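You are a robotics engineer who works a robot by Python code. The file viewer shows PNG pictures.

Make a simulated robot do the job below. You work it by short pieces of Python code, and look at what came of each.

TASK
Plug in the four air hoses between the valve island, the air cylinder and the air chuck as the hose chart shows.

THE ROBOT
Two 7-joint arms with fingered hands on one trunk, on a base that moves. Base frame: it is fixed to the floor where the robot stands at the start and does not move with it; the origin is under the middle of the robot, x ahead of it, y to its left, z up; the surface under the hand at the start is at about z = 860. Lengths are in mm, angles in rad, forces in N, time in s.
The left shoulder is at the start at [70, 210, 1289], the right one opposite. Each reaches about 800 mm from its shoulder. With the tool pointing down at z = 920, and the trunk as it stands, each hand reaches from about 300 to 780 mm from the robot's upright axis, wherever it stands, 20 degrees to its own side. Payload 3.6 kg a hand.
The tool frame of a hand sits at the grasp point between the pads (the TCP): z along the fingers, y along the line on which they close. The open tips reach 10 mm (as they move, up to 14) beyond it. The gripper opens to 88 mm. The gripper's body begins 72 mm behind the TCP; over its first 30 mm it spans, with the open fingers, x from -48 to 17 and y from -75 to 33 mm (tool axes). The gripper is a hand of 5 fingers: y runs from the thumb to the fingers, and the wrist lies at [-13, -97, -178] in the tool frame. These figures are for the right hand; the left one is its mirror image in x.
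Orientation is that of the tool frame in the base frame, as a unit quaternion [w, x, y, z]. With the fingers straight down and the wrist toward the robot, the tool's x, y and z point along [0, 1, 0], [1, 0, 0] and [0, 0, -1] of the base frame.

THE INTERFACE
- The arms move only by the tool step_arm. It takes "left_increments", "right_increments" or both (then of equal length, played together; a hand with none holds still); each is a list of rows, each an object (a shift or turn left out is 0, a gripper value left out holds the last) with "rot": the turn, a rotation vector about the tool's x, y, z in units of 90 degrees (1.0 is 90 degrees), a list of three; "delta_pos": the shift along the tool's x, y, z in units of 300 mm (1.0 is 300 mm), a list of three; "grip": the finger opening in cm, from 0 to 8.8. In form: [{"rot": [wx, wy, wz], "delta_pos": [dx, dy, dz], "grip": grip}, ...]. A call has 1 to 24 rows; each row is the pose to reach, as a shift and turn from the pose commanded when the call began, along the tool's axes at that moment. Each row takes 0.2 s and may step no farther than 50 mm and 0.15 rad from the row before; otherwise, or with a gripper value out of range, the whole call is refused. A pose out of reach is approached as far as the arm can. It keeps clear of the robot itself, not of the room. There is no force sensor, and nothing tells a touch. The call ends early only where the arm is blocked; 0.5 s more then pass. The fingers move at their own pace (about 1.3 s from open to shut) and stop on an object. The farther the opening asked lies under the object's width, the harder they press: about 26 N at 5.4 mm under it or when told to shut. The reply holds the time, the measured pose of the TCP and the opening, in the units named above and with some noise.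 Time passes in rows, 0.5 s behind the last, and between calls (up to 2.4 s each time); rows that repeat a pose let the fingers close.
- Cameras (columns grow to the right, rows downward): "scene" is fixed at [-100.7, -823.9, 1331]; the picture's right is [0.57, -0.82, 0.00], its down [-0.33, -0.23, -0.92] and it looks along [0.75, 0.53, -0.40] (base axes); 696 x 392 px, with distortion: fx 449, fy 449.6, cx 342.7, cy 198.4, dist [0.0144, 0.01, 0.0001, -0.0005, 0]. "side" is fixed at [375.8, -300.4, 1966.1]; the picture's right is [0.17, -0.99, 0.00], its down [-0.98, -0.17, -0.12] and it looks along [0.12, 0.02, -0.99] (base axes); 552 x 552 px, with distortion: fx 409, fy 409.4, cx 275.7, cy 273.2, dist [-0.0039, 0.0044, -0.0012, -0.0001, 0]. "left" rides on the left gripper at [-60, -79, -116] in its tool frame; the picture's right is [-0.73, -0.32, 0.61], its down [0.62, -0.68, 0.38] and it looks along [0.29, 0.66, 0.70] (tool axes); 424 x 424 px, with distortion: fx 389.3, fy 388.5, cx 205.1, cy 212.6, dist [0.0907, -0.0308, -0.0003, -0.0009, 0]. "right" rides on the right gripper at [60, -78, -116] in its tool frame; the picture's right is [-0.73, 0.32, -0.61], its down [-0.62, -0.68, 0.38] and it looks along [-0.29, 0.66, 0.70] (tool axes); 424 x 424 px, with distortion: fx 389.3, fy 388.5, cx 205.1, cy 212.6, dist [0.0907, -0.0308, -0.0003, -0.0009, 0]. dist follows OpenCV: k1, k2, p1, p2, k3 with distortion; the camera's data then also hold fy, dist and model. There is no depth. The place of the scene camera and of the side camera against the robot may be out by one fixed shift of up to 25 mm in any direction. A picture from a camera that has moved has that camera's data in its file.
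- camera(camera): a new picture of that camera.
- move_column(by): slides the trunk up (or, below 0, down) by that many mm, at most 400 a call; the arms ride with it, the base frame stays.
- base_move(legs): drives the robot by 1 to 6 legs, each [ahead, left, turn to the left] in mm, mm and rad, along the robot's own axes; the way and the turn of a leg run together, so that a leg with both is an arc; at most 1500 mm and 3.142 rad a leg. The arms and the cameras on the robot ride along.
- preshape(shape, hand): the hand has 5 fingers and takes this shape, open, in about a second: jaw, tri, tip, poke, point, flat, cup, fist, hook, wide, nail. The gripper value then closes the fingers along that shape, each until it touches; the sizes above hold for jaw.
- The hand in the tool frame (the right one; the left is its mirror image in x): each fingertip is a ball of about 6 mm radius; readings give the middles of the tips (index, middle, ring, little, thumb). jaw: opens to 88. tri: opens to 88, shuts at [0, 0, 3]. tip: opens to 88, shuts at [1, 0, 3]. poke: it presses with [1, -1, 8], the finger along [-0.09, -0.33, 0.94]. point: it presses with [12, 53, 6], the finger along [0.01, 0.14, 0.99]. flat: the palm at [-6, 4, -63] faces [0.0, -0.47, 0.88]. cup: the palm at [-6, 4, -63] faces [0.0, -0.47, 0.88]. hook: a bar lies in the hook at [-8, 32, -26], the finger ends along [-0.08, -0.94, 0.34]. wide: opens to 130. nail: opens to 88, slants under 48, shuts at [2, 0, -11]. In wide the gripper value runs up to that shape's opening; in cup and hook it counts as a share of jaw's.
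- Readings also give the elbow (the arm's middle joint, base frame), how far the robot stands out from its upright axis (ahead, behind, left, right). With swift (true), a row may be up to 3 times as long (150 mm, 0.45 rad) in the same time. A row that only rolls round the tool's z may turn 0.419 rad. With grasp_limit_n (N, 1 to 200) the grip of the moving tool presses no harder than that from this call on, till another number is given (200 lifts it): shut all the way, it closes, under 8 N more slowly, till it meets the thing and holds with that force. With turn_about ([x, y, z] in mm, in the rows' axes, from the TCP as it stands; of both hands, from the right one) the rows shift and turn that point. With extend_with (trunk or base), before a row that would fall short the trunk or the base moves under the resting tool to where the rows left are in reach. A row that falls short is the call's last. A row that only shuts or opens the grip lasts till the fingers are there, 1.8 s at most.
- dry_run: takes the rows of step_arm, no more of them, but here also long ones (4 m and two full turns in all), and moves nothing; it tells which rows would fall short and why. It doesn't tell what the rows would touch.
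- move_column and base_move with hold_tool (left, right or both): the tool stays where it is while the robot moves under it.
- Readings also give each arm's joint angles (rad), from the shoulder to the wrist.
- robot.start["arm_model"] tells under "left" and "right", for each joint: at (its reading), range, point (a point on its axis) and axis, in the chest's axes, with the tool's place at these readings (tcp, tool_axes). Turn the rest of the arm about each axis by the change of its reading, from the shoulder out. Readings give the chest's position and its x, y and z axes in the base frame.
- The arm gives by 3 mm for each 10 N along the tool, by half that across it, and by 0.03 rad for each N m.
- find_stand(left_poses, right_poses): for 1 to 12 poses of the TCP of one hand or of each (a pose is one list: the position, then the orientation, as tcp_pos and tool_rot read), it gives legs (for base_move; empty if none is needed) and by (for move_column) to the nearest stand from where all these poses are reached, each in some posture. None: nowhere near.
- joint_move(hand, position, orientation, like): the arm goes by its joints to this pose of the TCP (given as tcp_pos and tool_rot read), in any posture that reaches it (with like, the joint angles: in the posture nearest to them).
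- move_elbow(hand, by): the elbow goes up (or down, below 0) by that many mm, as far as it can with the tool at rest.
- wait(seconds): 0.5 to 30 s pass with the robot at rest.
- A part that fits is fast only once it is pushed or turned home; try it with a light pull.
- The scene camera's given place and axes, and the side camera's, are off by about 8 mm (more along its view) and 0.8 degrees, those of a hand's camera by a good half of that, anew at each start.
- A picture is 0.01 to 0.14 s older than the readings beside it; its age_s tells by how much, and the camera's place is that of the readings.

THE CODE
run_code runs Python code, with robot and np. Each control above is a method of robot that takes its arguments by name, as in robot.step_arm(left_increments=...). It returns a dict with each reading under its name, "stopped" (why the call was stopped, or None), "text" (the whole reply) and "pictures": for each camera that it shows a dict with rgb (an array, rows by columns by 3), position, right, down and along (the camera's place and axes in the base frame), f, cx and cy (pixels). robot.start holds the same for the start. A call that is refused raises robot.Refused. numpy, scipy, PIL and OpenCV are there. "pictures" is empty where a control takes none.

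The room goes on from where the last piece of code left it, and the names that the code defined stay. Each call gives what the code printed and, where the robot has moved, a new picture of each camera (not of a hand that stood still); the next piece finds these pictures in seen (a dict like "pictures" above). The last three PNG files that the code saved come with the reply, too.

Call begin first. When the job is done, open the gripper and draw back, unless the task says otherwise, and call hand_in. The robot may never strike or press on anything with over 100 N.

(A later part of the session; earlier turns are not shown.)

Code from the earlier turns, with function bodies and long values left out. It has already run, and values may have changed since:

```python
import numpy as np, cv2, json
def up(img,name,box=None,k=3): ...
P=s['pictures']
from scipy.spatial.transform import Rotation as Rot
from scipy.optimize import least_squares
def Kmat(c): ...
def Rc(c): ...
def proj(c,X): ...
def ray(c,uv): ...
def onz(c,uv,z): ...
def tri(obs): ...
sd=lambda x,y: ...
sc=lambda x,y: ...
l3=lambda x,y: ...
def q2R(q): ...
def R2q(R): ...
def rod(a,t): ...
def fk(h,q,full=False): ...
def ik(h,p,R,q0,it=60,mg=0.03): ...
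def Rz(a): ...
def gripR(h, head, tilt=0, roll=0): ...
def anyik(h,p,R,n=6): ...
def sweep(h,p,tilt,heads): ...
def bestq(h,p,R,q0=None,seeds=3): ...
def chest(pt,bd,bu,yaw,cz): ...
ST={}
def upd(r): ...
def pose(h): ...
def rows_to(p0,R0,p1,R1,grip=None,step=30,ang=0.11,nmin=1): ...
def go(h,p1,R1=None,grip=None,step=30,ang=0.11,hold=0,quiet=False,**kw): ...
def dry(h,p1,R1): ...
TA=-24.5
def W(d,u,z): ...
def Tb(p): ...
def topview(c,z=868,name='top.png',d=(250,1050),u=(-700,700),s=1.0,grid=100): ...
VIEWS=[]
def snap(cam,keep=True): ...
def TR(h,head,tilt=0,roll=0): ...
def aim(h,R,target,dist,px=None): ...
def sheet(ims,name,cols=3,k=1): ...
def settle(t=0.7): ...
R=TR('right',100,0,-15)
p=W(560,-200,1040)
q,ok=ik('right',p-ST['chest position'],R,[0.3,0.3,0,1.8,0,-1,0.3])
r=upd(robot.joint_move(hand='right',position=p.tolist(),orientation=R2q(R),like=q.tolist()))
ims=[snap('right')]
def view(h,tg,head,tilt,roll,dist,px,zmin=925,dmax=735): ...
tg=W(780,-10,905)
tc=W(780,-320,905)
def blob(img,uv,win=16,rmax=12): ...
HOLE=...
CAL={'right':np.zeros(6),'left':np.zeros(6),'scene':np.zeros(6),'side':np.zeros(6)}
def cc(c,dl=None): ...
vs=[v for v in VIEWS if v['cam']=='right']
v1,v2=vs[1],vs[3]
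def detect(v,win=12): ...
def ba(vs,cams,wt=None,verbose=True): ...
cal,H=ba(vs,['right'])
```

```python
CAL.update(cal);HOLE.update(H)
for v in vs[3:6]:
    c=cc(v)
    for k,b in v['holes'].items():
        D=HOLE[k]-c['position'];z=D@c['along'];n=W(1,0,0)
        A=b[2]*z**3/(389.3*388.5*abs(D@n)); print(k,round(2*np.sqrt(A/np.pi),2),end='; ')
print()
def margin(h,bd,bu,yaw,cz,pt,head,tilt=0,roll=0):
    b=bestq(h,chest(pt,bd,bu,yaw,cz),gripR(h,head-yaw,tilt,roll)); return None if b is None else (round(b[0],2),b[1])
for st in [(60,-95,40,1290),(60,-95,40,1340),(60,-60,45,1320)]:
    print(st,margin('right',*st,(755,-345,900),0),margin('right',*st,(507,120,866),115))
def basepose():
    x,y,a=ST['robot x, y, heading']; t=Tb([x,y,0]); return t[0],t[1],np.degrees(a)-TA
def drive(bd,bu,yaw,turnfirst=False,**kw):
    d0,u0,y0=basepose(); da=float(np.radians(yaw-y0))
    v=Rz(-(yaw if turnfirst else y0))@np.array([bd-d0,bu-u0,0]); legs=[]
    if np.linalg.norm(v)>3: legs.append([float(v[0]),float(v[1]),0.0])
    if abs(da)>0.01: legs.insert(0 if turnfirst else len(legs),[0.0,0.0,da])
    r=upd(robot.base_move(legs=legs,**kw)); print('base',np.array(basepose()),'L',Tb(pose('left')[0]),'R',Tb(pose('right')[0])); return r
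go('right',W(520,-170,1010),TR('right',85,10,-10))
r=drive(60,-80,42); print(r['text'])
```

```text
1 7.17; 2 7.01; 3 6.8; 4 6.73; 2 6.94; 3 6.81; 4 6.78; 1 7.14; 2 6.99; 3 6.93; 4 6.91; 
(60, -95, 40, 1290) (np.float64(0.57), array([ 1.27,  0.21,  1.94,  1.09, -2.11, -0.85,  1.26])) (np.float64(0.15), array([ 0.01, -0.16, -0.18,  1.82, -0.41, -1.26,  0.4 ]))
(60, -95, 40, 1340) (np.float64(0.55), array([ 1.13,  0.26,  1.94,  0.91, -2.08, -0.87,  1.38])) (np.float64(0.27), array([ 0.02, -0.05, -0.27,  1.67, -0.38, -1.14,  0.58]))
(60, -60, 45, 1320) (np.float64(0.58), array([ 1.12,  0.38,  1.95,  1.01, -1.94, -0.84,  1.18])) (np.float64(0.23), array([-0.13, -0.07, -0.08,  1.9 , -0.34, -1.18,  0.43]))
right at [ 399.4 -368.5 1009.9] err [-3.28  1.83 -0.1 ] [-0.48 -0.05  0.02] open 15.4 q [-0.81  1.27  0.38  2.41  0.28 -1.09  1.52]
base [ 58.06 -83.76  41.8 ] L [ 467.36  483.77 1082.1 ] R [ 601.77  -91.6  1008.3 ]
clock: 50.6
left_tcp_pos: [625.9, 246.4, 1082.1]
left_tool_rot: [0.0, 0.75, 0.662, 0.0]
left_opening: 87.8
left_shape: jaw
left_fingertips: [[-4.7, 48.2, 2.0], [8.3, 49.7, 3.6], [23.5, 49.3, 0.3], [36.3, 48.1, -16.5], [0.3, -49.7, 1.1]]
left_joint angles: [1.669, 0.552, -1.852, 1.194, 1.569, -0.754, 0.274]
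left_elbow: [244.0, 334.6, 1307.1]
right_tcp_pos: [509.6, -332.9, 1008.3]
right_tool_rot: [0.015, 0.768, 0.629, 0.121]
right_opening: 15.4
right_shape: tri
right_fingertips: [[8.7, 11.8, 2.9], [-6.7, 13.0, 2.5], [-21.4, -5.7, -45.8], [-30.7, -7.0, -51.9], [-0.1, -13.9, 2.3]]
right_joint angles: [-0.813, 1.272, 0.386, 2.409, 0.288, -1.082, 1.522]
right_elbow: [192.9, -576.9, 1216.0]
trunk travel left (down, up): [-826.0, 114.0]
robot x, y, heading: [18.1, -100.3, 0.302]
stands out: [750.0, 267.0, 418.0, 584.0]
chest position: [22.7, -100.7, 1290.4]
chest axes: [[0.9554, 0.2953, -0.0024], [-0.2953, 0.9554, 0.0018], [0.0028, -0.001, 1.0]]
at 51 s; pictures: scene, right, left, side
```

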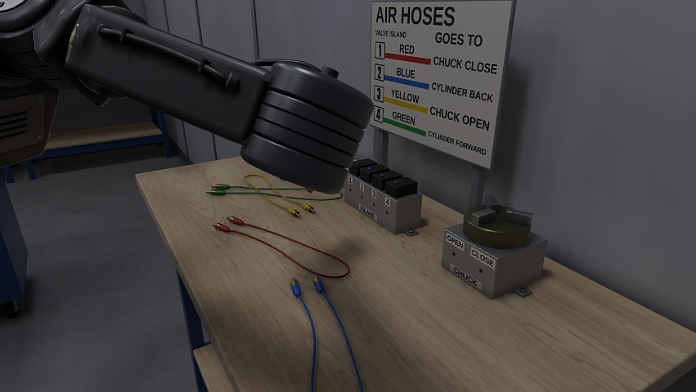

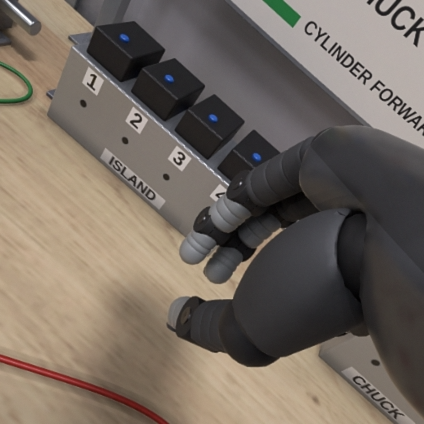

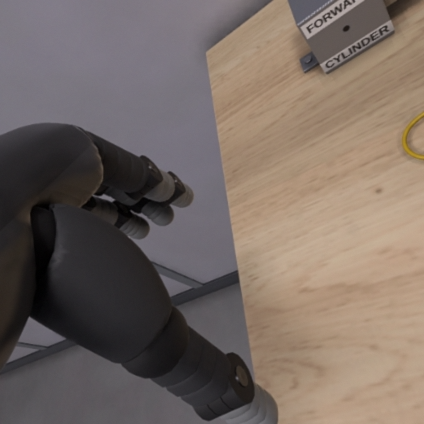

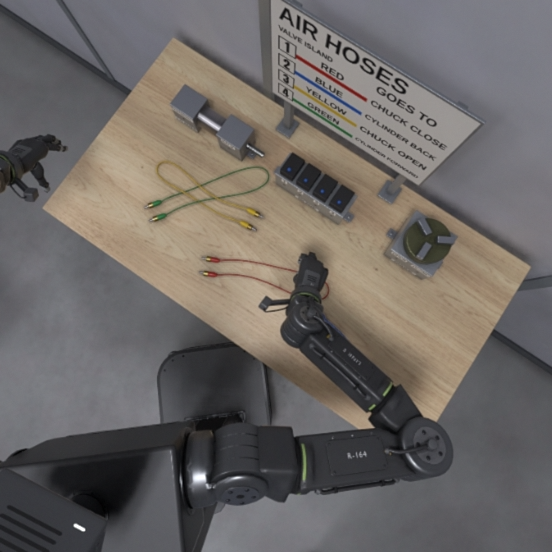

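```python
def resid(v,win=12):
    o=detect(v,win);c=cc(v);return {k:(proj(c,HOLE[k])[0]-b[:2]).round(2).tolist() for k,b in o.items()}
settle();print(resid(snap('right')))
def chestT():
    return np.array(ST['chest position'],float),np.array(ST['chest axes'],float).T
def solve(h,p,R,q0=None):
    cp,cR=chestT();return bestq(h,cR.T@(p-cp),cR.T@R,q0)
upd(robot.preshape(shape='tri',hand='left'))
go('left',pose('left')[0],grip=2.0)
tb=W(779,320,900)
for a in [(-90,0,0,330,(290,150)),(-60,0,0,330,(290,150)),(-60,10,20,300,(290,150)),(-90,0,25,320,(290,170)),(-110,0,20,330,(310,200)),(-40,15,10,330,(270,120))]:
    R=TR('left',*a[:3]);p=aim('left',R,tb,*a[3:]);print(a,Tb(p),solve('left',p,R))
```

```text
{'1': [2.71, -0.2], '2': [2.52, -0.27], '3': [2.28, -0.38]}
left at [ 627.   246.2 1082.8] err [0. 0. 0.] [0. 0. 0.] open 18.5 q [ 1.67  0.55 -1.85  1.19  1.57 -0.75  0.27]
(-90, 0, 0, 330, (290, 150)) [ 635.59  369.64 1027.54] None
(-60, 0, 0, 330, (290, 150)) [ 629.99  291.28 1027.54] (np.float64(0.1883051844629669), array([ 1.42, -0.21, -1.62,  0.57,  1.08, -0.93,  0.76]))
(-60, 10, 20, 300, (290, 150)) [616.58 304.81 947.15] (np.float64(0.4650477740738873), array([ 1.14,  0.06, -1.58,  0.96,  0.28, -0.6 ,  1.38]))
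(-90, 0, 25, 320, (290, 170)) [609.69 359.9  962.14] (np.float64(0.5485225693435475), array([ 1.18,  0.15, -1.55,  0.76,  1.68, -0.2 , -0.39]))
(-110, 0, 20, 330, (310, 200)) [ 644.71  407.17 1006.31] None
(-40, 15, 10, 330, (270, 120)) [604.59 235.02 959.72] (np.float64(0.3497830013096648), array([ 1.15, -0.05, -1.55,  1.08,  0.34, -1.06,  1.66]))
at 54 s; pictures: scene, left, side
```

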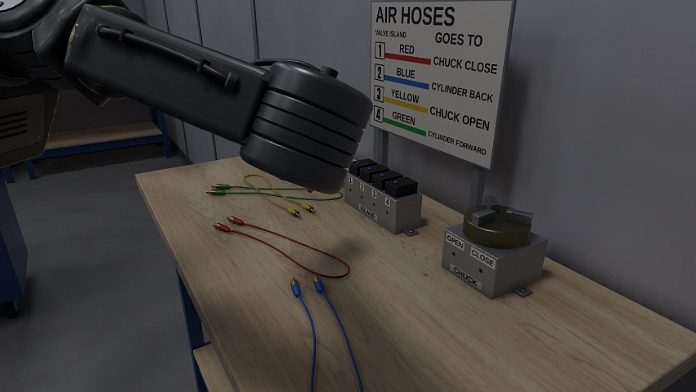

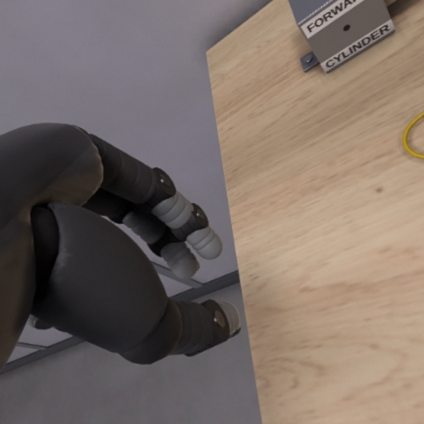

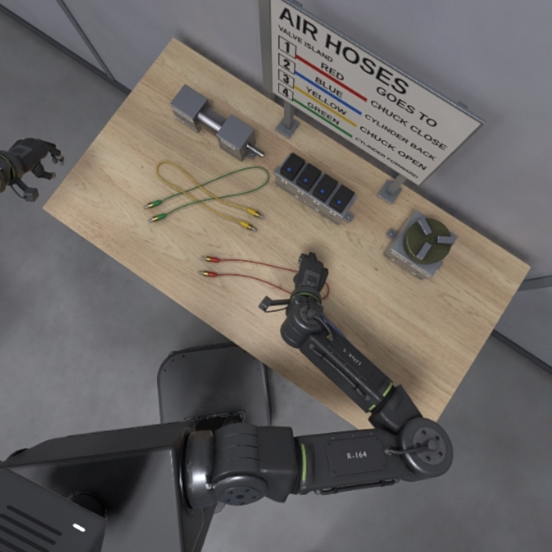

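```python
R=TR('right',0,0,0);p=W(640,-345,990)
b=solve('right',p,R);print(b)
print(dry('right',p,R))
for pt,head in [((600,-100,990),80),((600,-150,990),60),((620,-200,990),40),((630,-280,990),20)]:
    print(pt,head,solve('right',W(*pt),TR('right',head)))
```

```text
(np.float64(0.4530723867292602), array([ 1.67,  0.05,  2.06,  1.88, -1.99, -0.51,  0.73]))
right hand would fall short: row 4, 5, 6, 7, 8, 9, 10 (row 4: joint 1, 6 at its end (1 is at the shoulder); short by 13.0 mm and 0.105 rad; another posture of the arm reaches the last pose; with extend_with the robot looks for a place from which the rows are in reach)
right fingertips at the last pose, as now bent (base frame): [[441.0, -593.0, 987.0], [427.0, -588.0, 987.0], [422.0, -565.0, 1036.0], [413.0, -560.0, 1042.0], [444.0, -566.0, 988.0]]
(600, -100, 990) 80 None
(600, -150, 990) 60 None
(620, -200, 990) 40 None
(630, -280, 990) 20 (np.float64(0.22735222422864634), array([ 1.68, -0.17,  2.09,  2.07, -1.48, -0.44,  0.09]))
at 54 s; pictures: scene, side
```

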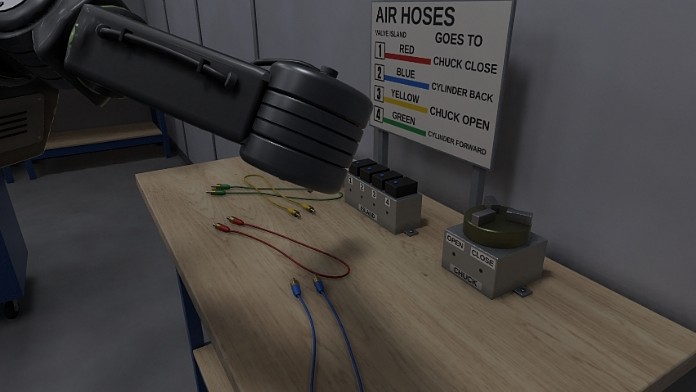

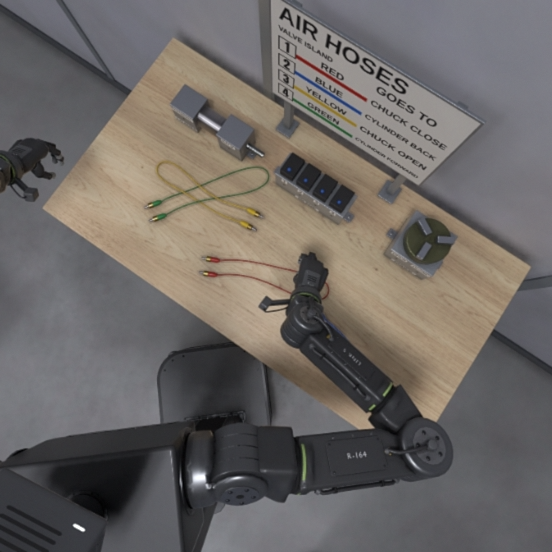

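```python
ims=[]
for a in [(-60,0,0,330,(290,150)),(-40,15,10,330,(270,120)),(-60,10,20,300,(290,150)),(-90,0,25,320,(290,170)),(-75,-10,25,330,(300,200))]:
    v=view('left',tb,*a)
    if v is not None: ims.append(v)
sheet(ims,'a.png',3)
```

```text
left at [ 694.6    3.8 1029.1] err [ 0.54 -0.    1.56] [ 0.16  0.01 -0.23] open 18.6 q [ 1.47 -0.2  -1.76  0.61  1.19 -0.89  0.81]
left at [647.3 -36.8 958.5] err [-0.31  0.06 -1.22] [-0.15 -0.03  0.19] open 18.6 q [ 1.19 -0.04 -1.63  1.1   0.38 -1.05  1.73]
left at [686.1  22.3 945.5] err [-1.36  0.63 -1.65] [-0.11 -0.23 -0.02] open 18.6 q [ 1.2   0.08 -1.7   0.99  0.28 -0.59  1.52]
left at [702.2  74.4 962.2] err [-1.84 -0.26  0.06] [ 0.21 -0.12  0.05] open 18.6 q [ 1.38  0.12 -2.06  0.81  0.49  0.05  1.28]
left at [678.7  -0.8 991.1] err [2.24 0.01 0.79] [-0.18  0.01 -0.18] open 18.6 q [ 1.3   0.06 -1.77  1.16  0.21 -0.79  1.35]
at 66 s; pictures: scene, left, side, a.png
```

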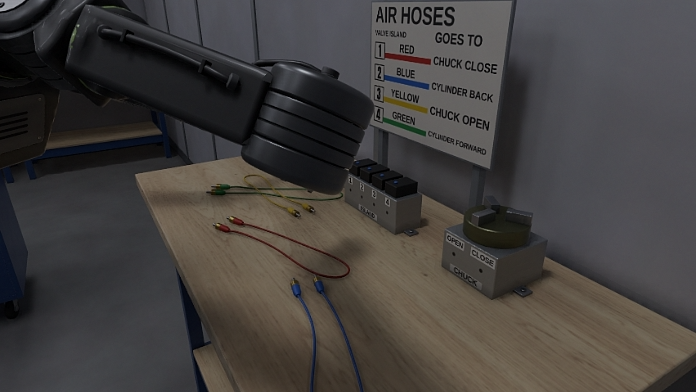

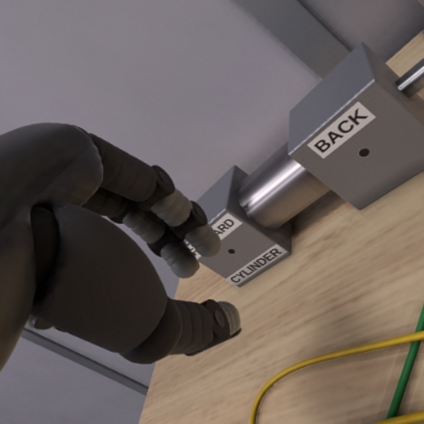

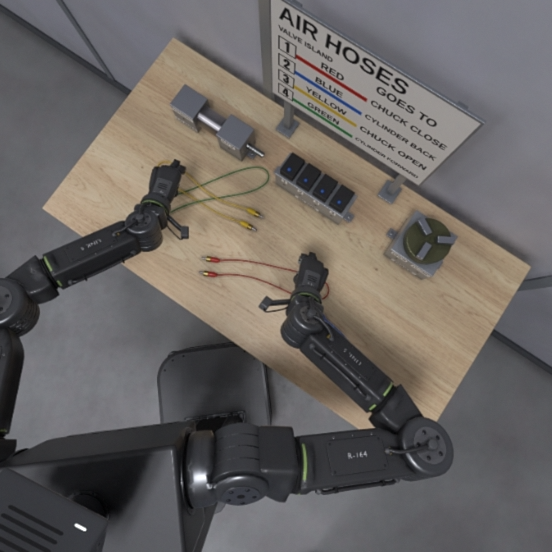

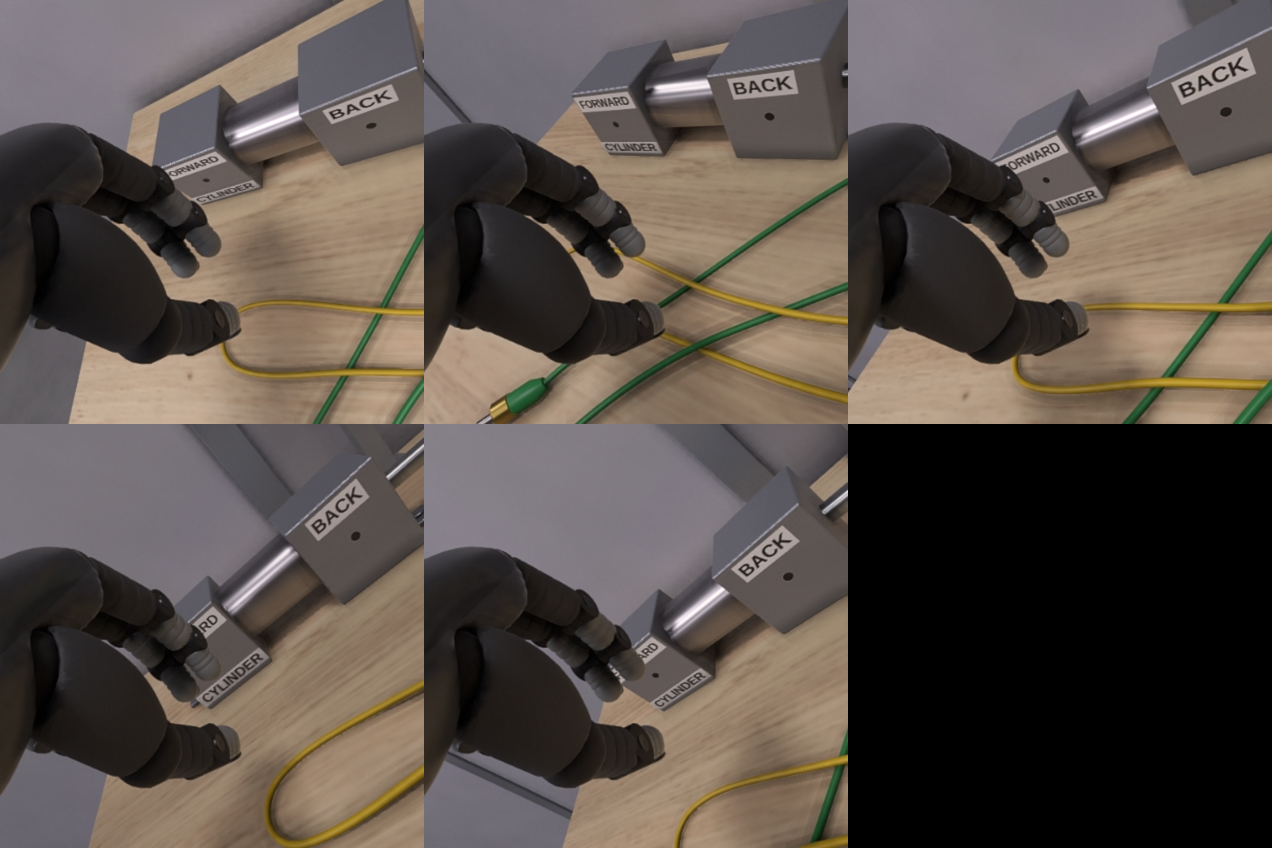

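```python
go('right',W(560,-330,1020),TR('right',100,5,-10))
ims=[]
ti=W(779,20,900)
for a in [(ti,-50,10,20,330,(290,150)),(ti,-75,0,25,330,(290,150)),(ti,-30,15,10,300,(280,130)),(ti,-70,15,25,330,(330,230))]:
    v=view('left',*a)
    if v is not None: ims.append(v)
sheet(ims,'a.png',4)
lv=[v for v in VIEWS if v['cam']=='left']
for k,a,b in [('B',(371,125),(364,152)),('F',(206,180),(231,251))]:
    HOLE[k],e=tri([(lv[0],a),(lv[4],b)]);print(k,Tb(HOLE[k]),e)
for v in lv: print(resid(v))
```

```text
right at [ 370.5 -530.6 1017. ] err [-2.23  1.92 -3.  ] [-0.03  0.07  0.1 ] open 15.4 q [-0.87  0.25  1.18  2.35  1.   -1.09  0.05]
-50 10 20 [599.46 -37.93 960.88] left hand would fall short: row 5, 6 (row 5: the arm would meet the robot's body; short by 36.0 mm and 0.052 rad; no clear posture reaches the last pose from here; it does with the base -71.0 mm ahead and -71.0 to the left; it does with the tool turned by [-0.419, 0.262, -0.192] rad about the base axes; with extend_with the robot looks for a place from which the rows are in reach)
left at [ 543.1 -225.3  954.5] err [-0.9   0.24 -0.48] [-0.14  0.02 -0.  ] open 18.6 q [ 0.9  -0.27 -1.6   1.25 -0.14 -1.12  1.38]
-30 15 10 [639.25 -68.11 952.39] left hand would fall short: row 1, 2, 3, 4 (row 1: the arm would meet the robot's body; short by 18.0 mm and 0.14 rad; no clear posture reaches the last pose from here; it does with the base 0.0 mm ahead and -200.0 to the left; with extend_with the robot looks for a place from which the rows are in reach)
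left at [ 580.4 -217.4 1005.8] err [-0.09  1.02  2.26] [0.09 0.26 0.04] open 18.6 q [ 1.   -0.19 -1.5   1.3   0.   -0.94  1.45]
B [774.73 257.11 904.45] [0.1, 0.1]
F [773.29 403.28 904.57] [0.3, 0.3]
{'B': [0.35, -0.39], 'F': [0.44, 0.01]}
{'B': [-1.84, -3.63], 'F': [-1.93, -2.56]}
{'B': [1.02, -1.31], 'F': [-0.05, -0.59]}
{'B': [1.14, -2.92]}
{'B': [0.04, 0.02], 'F': [-0.34, 0.31]}
{'1': [5.28, 0.25], '2': [6.42, -0.03], '3': [7.91, -0.66], '4': [10.21, -1.67]}
{'1': [4.96, 0.98], '2': [6.17, 0.78], '3': [7.74, 0.28]}
at 75 s; pictures: scene, right, left, side, a.png
```

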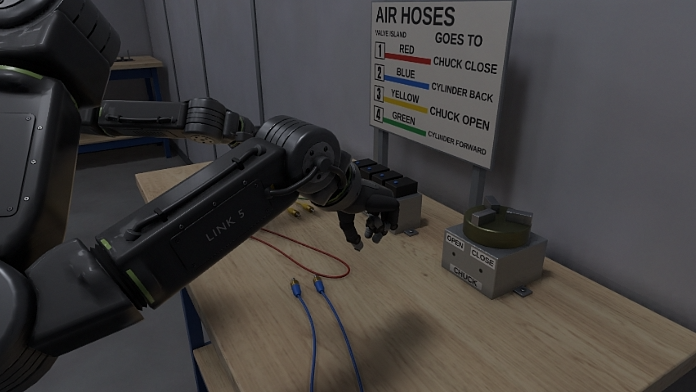

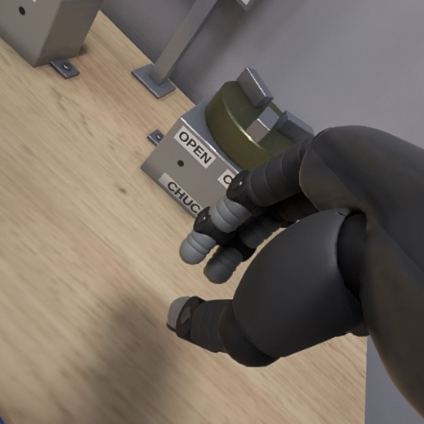

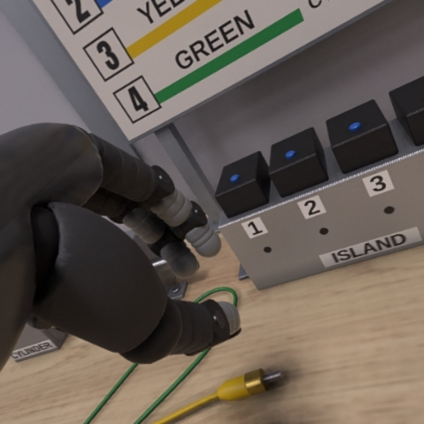

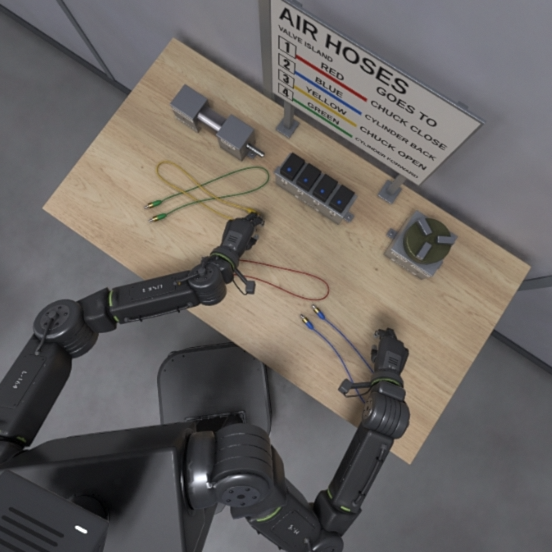

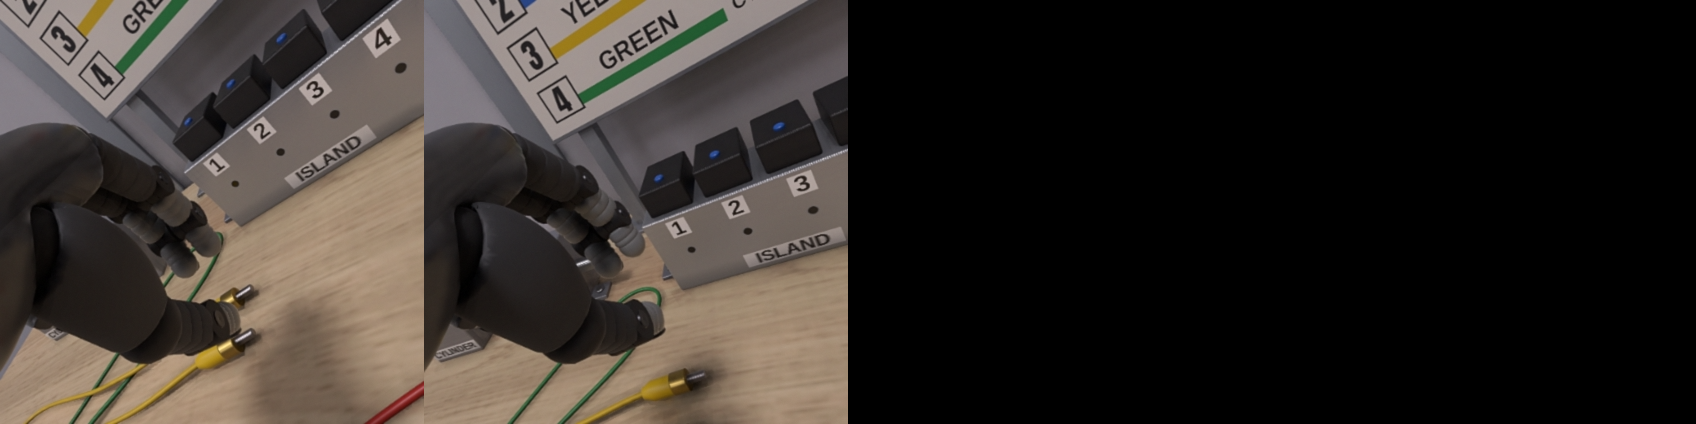

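```python
settle();vr=snap('right');print(resid(vr))
for v in VIEWS: v.setdefault('stand',0 if abs(v['base'][2])<0.05 else 1)
for k in('left','right'):
    P[k]['stand']=0;P[k]['base']=[2.5,1.5,0.003];print(resid(P[k]))
STAND=1;OFF={0:np.zeros(3),1:np.zeros(3)}
PIV=W(779,0,900)
def offX(X,o): return rod(np.array([0,0,1.]),o[2]*1e-3)@(X-PIV)+PIV+[o[0],o[1],0]
def ba2(vs,cams=('right','left'),verbose=True):
    ks=sorted({k for v in vs for k in v['holes']});ss=sorted({v['stand'] for v in vs}-{0});nc=6*len(cams);nk=3*len(ks)
    def un(x):
        o={s:x[nc+nk+3*i:][:3] for i,s in enumerate(ss)};o[0]=np.zeros(3)
        return {c:x[6*i:6*i+6]*[1,1,1,.01,.01,.01] for i,c in enumerate(cams)},{k:x[nc+3*i:][:3] for i,k in enumerate(ks)},o
    def f(x):
        cal,H,o=un(x);r=[]
        for v in vs:
            if not v['holes']:continue
            c=cc(v,cal.get(v['cam']));kk=list(v['holes'])
            e=proj(c,[offX(H[k],o[v['stand']]) for k in kk])-np.array([v['holes'][k][:2] for k in kk])
            m=e.mean(0);r+=list(m/0.5)+list(((e-m)/0.12).ravel())
        pr=[(H[k][2]-H['2'][2])/0.3 for k in ks]
        return np.r_[r,pr,x[:nc]*np.tile([.25,.25,.25,1.5,1.5,1.5],len(cams)),x[nc+nk:]*0.2]
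    x0=np.concatenate([CAL[c]*[1,1,1,100,100,100] for c in cams]+[H0.get(k,HOLE[k]) for k in ks]+[OFF.get(s,np.zeros(3)) for s in ss])
    s=least_squares(f,x0,loss='soft_l1');cal,H,o=un(s.x)
    sd_=np.sqrt(np.diag(np.linalg.pinv(s.jac.T@s.jac)))
    print('rms',np.std(s.fun),{c:cal[c]*[1,1,1,57.3,57.3,57.3] for c in cams},sd_[:nc],o)
    for k in ks:print(k,Tb(H[k]))
    if verbose:
        for v in vs: print(v['cam'],v['stand'],{k:(proj(cc(v,cal.get(v['cam'])),offX(H[k],o[v['stand']]))[0]-b[:2]).round(1).tolist() for k,b in v['holes'].items()})
    return cal,H,o
H0={}
cal,H,o=ba2(VIEWS+[P['left'],P['right']])
```

```text
{'4': [-0.1, 0.61], 'O': [-0.52, 0.95]}
{'B': [-0.73, -0.91], 'F': [0.4, -0.82]}
{'1': [-1.08, 0.04], '2': [-0.86, -0.02], '3': [-0.9, -0.03], '4': [-0.78, -0.03], 'O': [-1.42, -0.2]}
rms 0.881757707602355 {'right': array([ 2.13, -0.38, -4.84, -0.27, -0.29, -0.34]), 'left': array([ 2.62, -0.8 , -4.4 ,  0.19, -0.1 ,  0.15])} [0.51 0.47 0.46 0.1  0.11 0.11 1.04 0.78 0.78 0.21 0.22 0.19] {1: array([ 1.06,  0.43, -0.24]), 0: array([0., 0., 0.])}
1 [778.54  72.27 902.14]
2 [778.7   22.19 902.1 ]
3 [778.91 -27.87 902.04]
4 [779.18 -77.98 901.99]
B [776.94 253.06 902.09]
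C [ 779.16 -345.15  902.07]
F [776.98 402.79 902.  ]
O [ 779.14 -281.18  902.02]
right 0 {'1': [0.8, 1.1], '2': [0.8, 1.1], '3': [0.8, 1.0], '4': [1.0, 1.0], 'O': [0.6, 1.1]}
right 0 {'1': [-0.0, 0.7], '2': [-0.1, 0.7], '3': [-0.1, 0.6], '4': [-0.2, 0.5]}
right 0 {'2': [-0.0, 0.4], '3': [0.0, 0.5], '4': [-0.0, 0.5]}
right 0 {'1': [-0.2, -0.2], '2': [-0.1, -0.2], '3': [-0.2, -0.2], '4': [-0.2, -0.3]}
right 0 {'2': [-0.5, -0.8], '3': [-0.4, -0.8], '4': [-0.3, -0.7]}
right 0 {'1': [0.3, -0.4], '2': [0.4, -0.1], '3': [0.4, 0.0], '4': [0.5, 0.1]}
right 0 {'1': [-0.4, 0.4], '2': [-0.4, 0.4], '3': [-0.5, 0.4], '4': [-0.5, 0.4]}
right 0 {'1': [2.1, 0.4], '2': [2.1, 0.3], '3': [2.1, 0.3], '4': [2.1, 0.3]}
right 0 {'O': [0.7, 0.2], 'C': [0.7, 0.1]}
right 0 {'O': [0.1, -0.7], 'C': [0.2, -0.6]}
right 0 {'O': [-0.1, 0.1], 'C': [-0.1, 0.1]}
right 1 {'1': [2.6, -1.2], '2': [2.4, -1.2], '3': [2.2, -1.3]}
left 1 {'B': [-0.2, -0.2], 'F': [-0.0, -0.3]}
left 1 {'B': [-0.6, -0.2], 'F': [-0.6, -0.2]}
left 1 {'B': [0.7, 1.2], 'F': [0.6, 1.1]}
left 1 {'B': [-0.5, -1.0]}
left 1 {'B': [-0.1, -0.3], 'F': [-0.2, -0.1]}
left 1 {'1': [0.4, 0.9], '2': [0.4, 0.9], '3': [0.4, 1.0], '4': [0.4, 1.0]}
left 1 {'1': [0.1, 0.2], '2': [0.2, 0.1], '3': [0.2, -0.2]}
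right 1 {'4': [-0.5, 0.2], 'O': [-0.4, 0.1]}
left 0 {'B': [0.1, -0.3], 'F': [0.2, -0.2]}
right 0 {'1': [-1.0, 0.2], '2': [-0.7, 0.2], '3': [-0.7, 0.2], '4': [-0.6, 0.2], 'O': [-0.7, 0.1]}
at 75 s; pictures: scene, side
```

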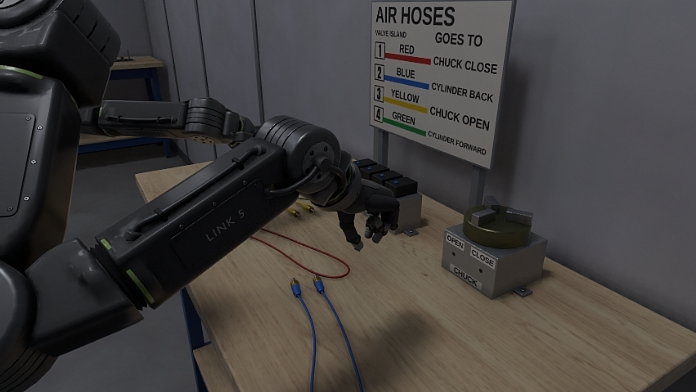

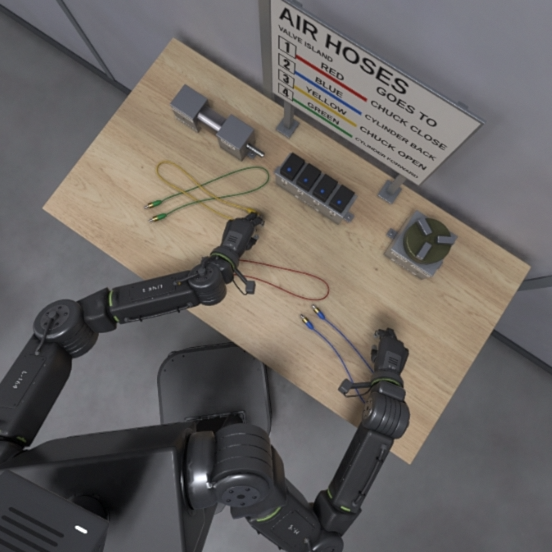

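```python
CAL.update(cal);H0=dict(H);OFF.update(o);HOLE.update({k:offX(H[k],o[1]) for k in H})
go('left',W(480,400,1000),TR('left',-70,5,20))
upd(robot.move_column(by=80));print(ST['chest position'],ST['trunk travel left (down, up)'])
R=TR('right',113);p=W(510,105,960)
print(solve('right',p,R));print(dry('right',p,R))
```

```text
left at [ 601.3  163.1 1000.7] err [-1.36 -1.83  0.7 ] [-0.13 -0.27 -0.15] open 18.6 q [ 1.19  0.66 -1.53  1.58  0.48 -0.58  1.06]
[20.2, -100.0, 1370.4] [-906.0, 34.0]
(np.float64(0.12394683766279058), array([-0.05, -0.2 , -0.08,  1.95, -0.41, -1.29,  0.32]))
every row is in reach
right fingertips at the last pose, as now bent (base frame): [[521.0, -110.0, 958.0], [522.0, -125.0, 958.0], [502.0, -138.0, 1007.0], [501.0, -148.0, 1013.0], [495.0, -117.0, 959.0]]
at 81 s; pictures: scene, right, left, side
```

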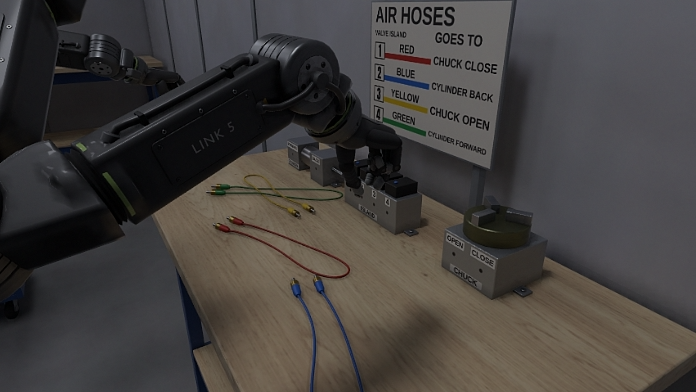

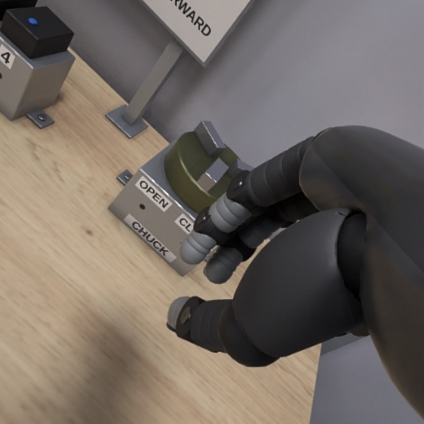

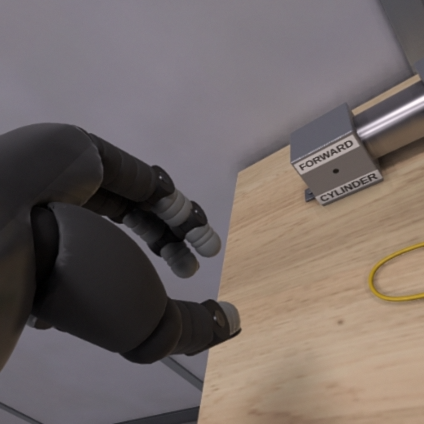

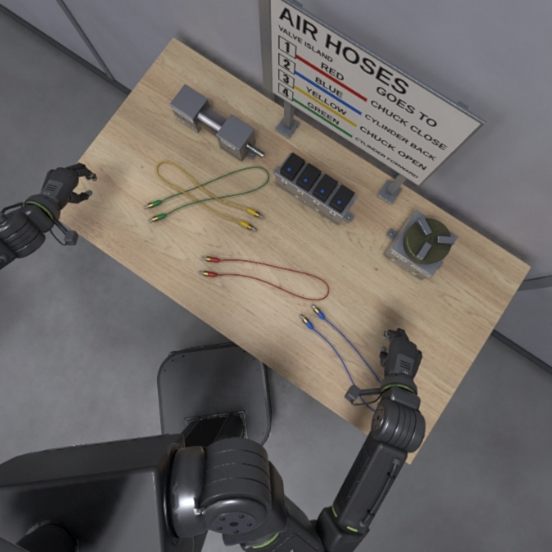

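```python
pv=[]
for pt,head in [((500,40,930),113),((440,90,915),113),((490,60,900),140)]:
    go('right',W(*pt),TR('right',head),grip=4.0);settle();pv.append(snap('right'))
for i,v in enumerate(pv): up(v['rgb'],'v%d.png'%i,None,3)
```

```text
right at [ 471.1 -170.4  929.1] err [-0.47  0.55 -0.9 ] [-0.   -0.16  0.2 ] open 39.8 q [-0.2   0.23 -0.25  2.05 -0.23 -1.28  0.67]
right at [441.9 -99.  914.3] err [ 4.19  1.57 -0.7 ] [ 0.16 -0.    0.04] open 39.8 q [-0.19  0.07 -0.4   1.98 -0.44 -1.28  0.74]
right at [ 469.4 -153.4  902.4] err [-1.36 -4.8   2.4 ] [-0.19  0.12 -0.34] open 39.8 q [-0.14  0.47 -0.38  1.96  0.12 -1.03  0.41]
at 90 s; pictures: scene, right, side, v0.png, v1.png, v2.png
```

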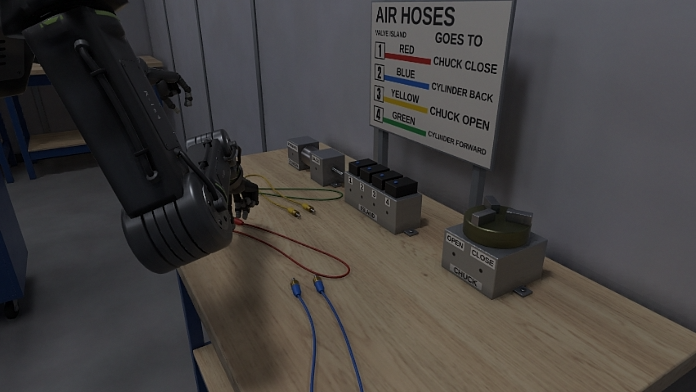

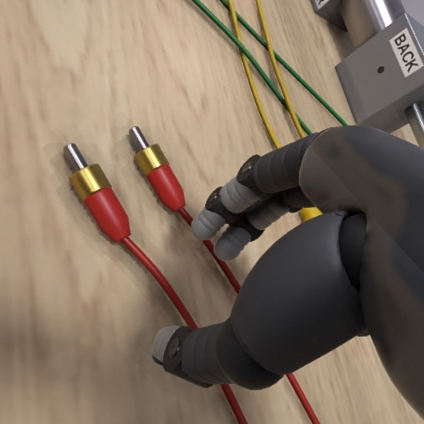

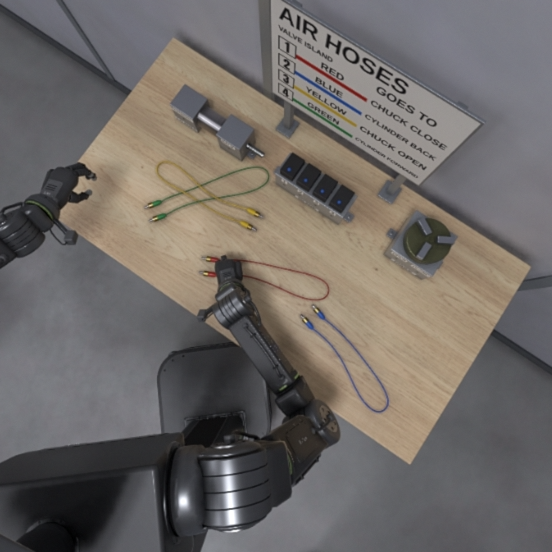

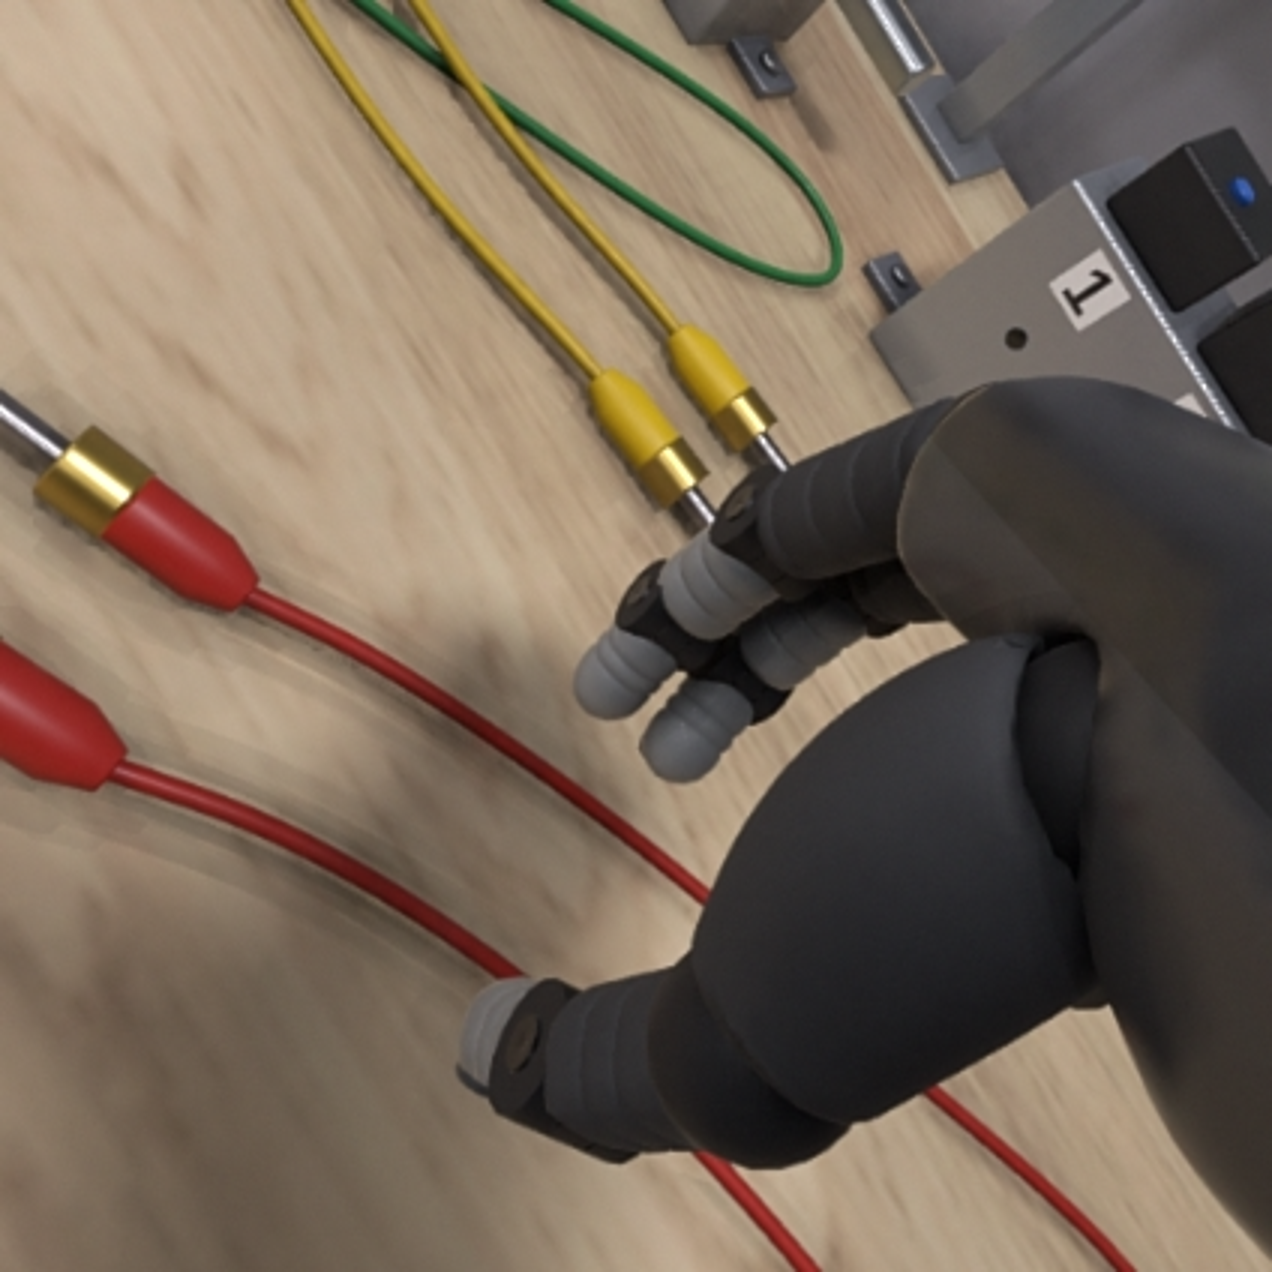

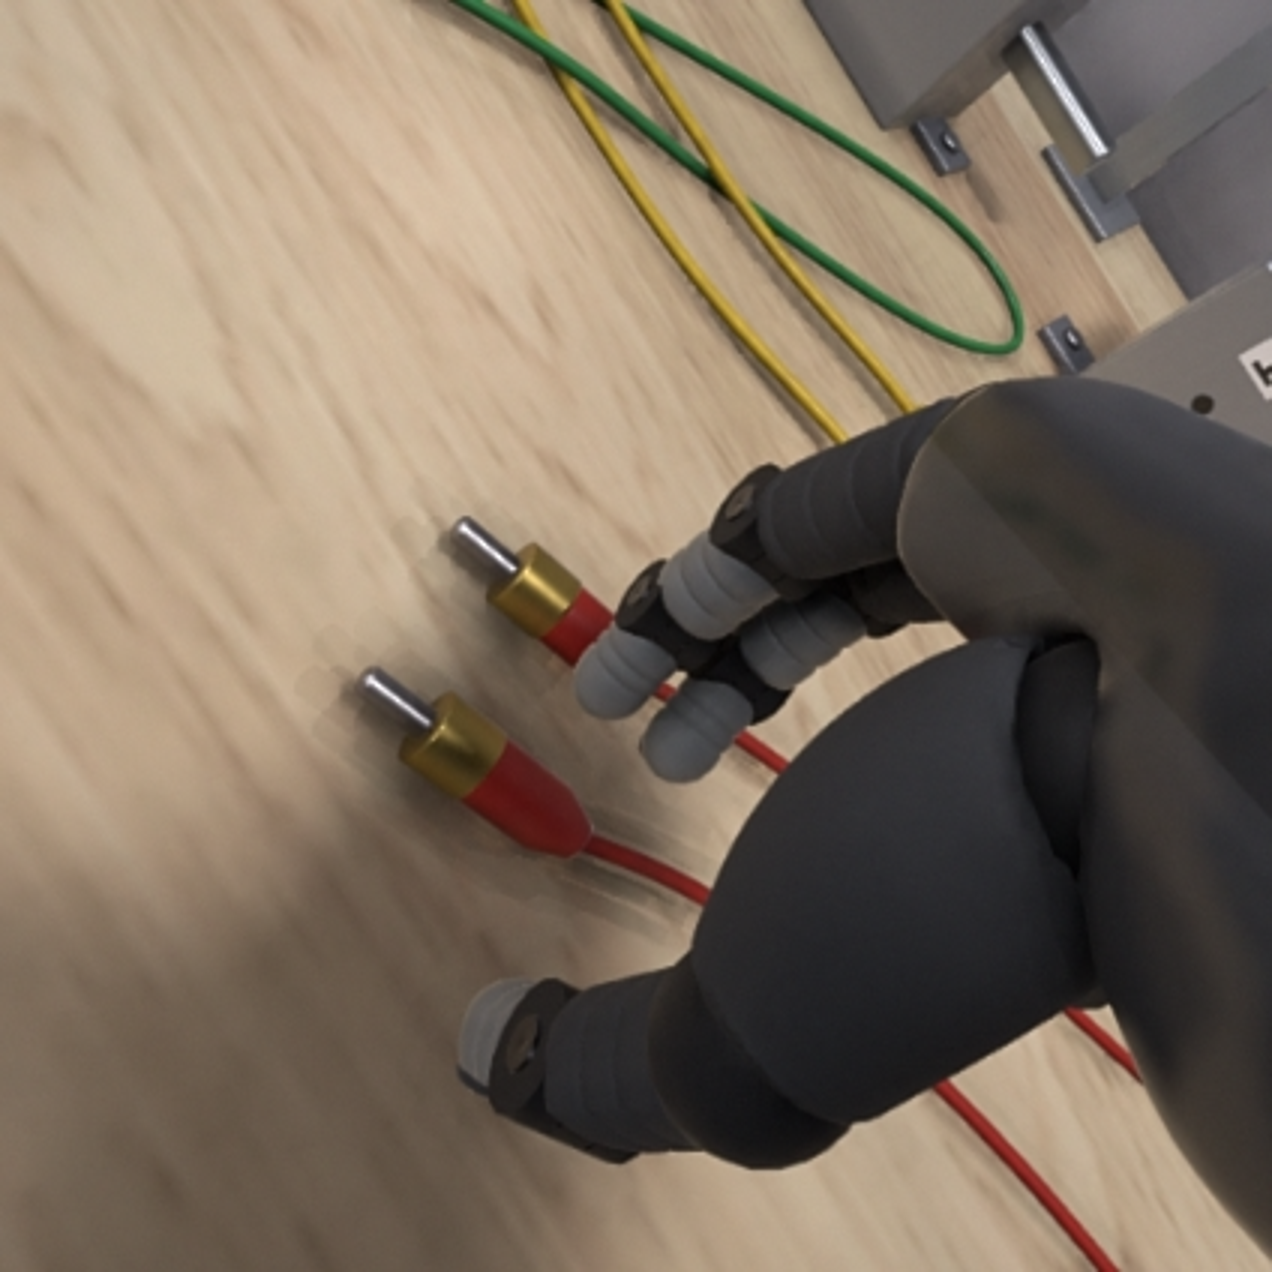

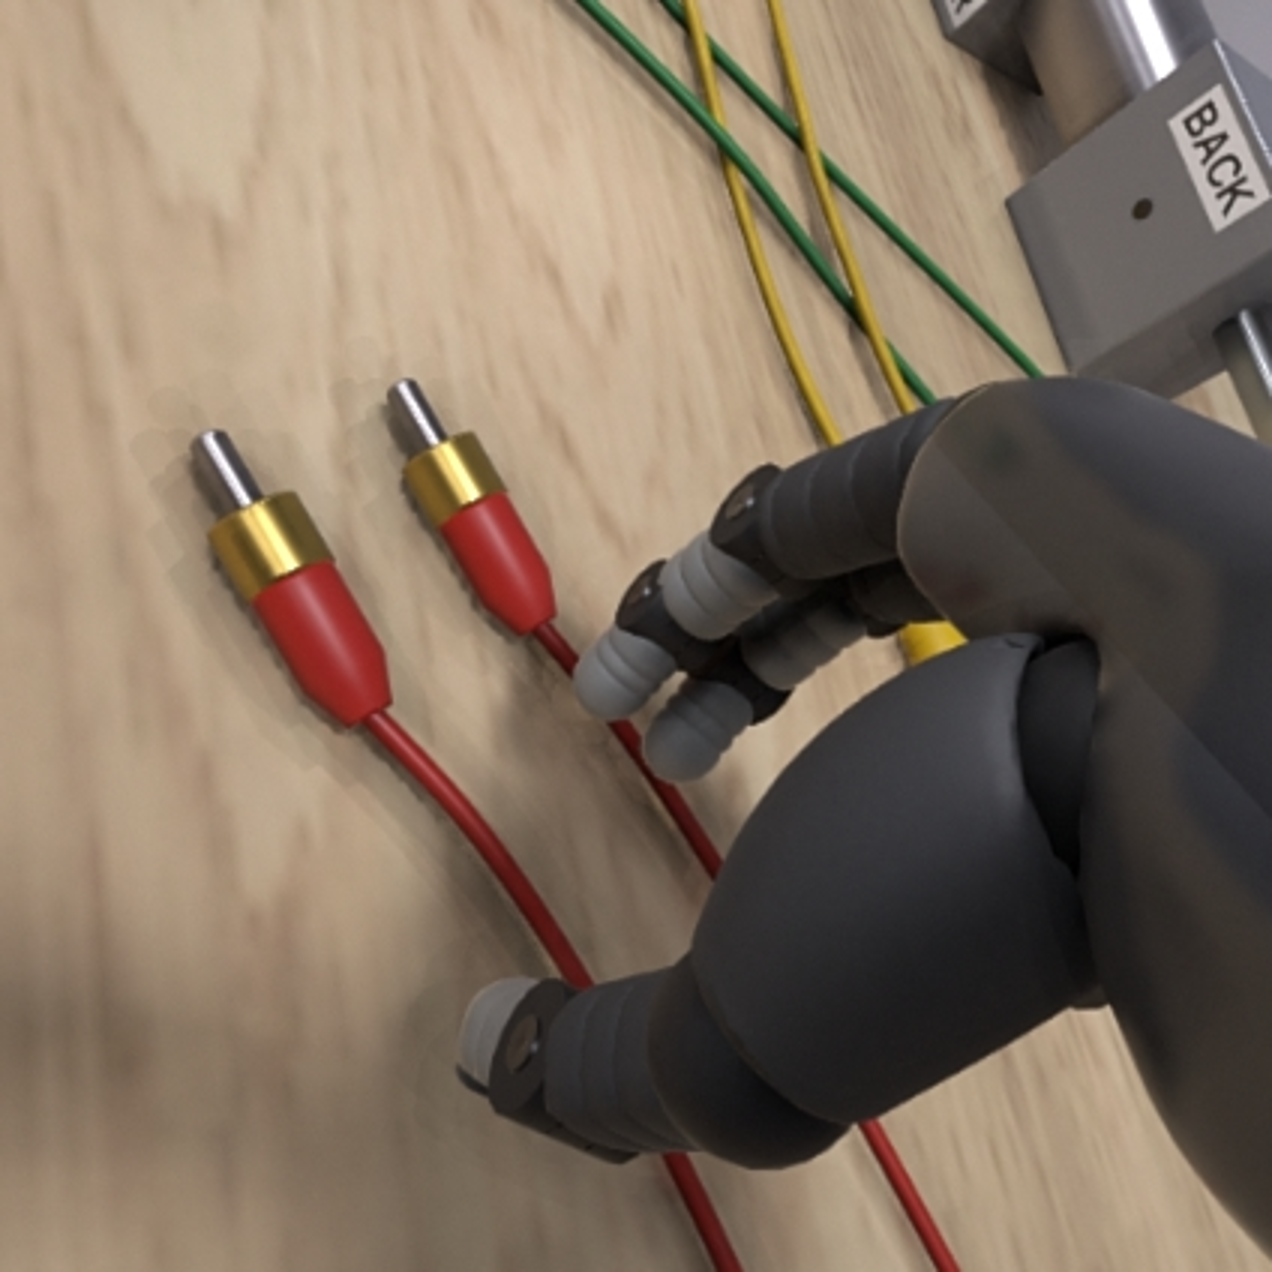

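```python
c0,c1,c2=[cc(v) for v in pv]
def T3(*a):
    X,e=tri([(c,l3(*p)) for c,p in zip((c0,c1,c2),a) if p is not None]);print(Tb(X),e);return X
At=T3(None,(458,523),(399,383));Ac=T3((121,507),(562,617),(472,515));Ae=T3((246,597),None,(540,624))
Bt=T3(None,(367,674),(206,436));Bc=T3(None,(485,769),(292,583));Be=T3((112,771),(583,842),(370,712))
print(np.linalg.norm(At-Ac),np.linalg.norm(Ae-Ac),np.linalg.norm(Bt-Bc),np.linalg.norm(Be-Bc))
def wid(c,a,b,X): return np.linalg.norm(ray(c,l3(*a))-ray(c,l3(*b)))*np.linalg.norm(X-c['position'])
print('collar',wid(c2,(207,540),(297,492),Bc),'body',wid(c2,(255,603),(335,560),Bc),'stem',wid(c2,(200,470),(234,450),Bt),'hose',wid(c2,(425,785),(443,768),Be))
print('block corner',T3((687,42),(884,127),(1072,375)))
print([resid(v) for v in pv])
```

```text
[493.82 147.39 870.14] [0.2, 0.2]
[502.19 122.43 871.74] [1.2, 0.4, 0.8]
[512.87 101.98 870.83] [0.1, 0.1]
[458.08 130.36 870.38] [0.3, 0.3]
[467.61 106.18 871.29] [0.0, 0.0]
[477.25  85.58 871.3 ] [0.2, 0.1, 0.1]
26.375883210398477 23.086421937325834 26.004671912384204 22.744613325745533
collar 14.65819949533866 body 13.272286244578119 stem 5.844841769892667 hose 3.667067581296829
[778.94 215.23 860.62] [1.3, 1.0, 1.0]
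block corner [ 798.06 -127.17  860.62]
[{'1': [1.06, -1.44]}, {}, {'B': [0.81, -1.56]}]
at 90 s; pictures: none, as the robot has not moved
```

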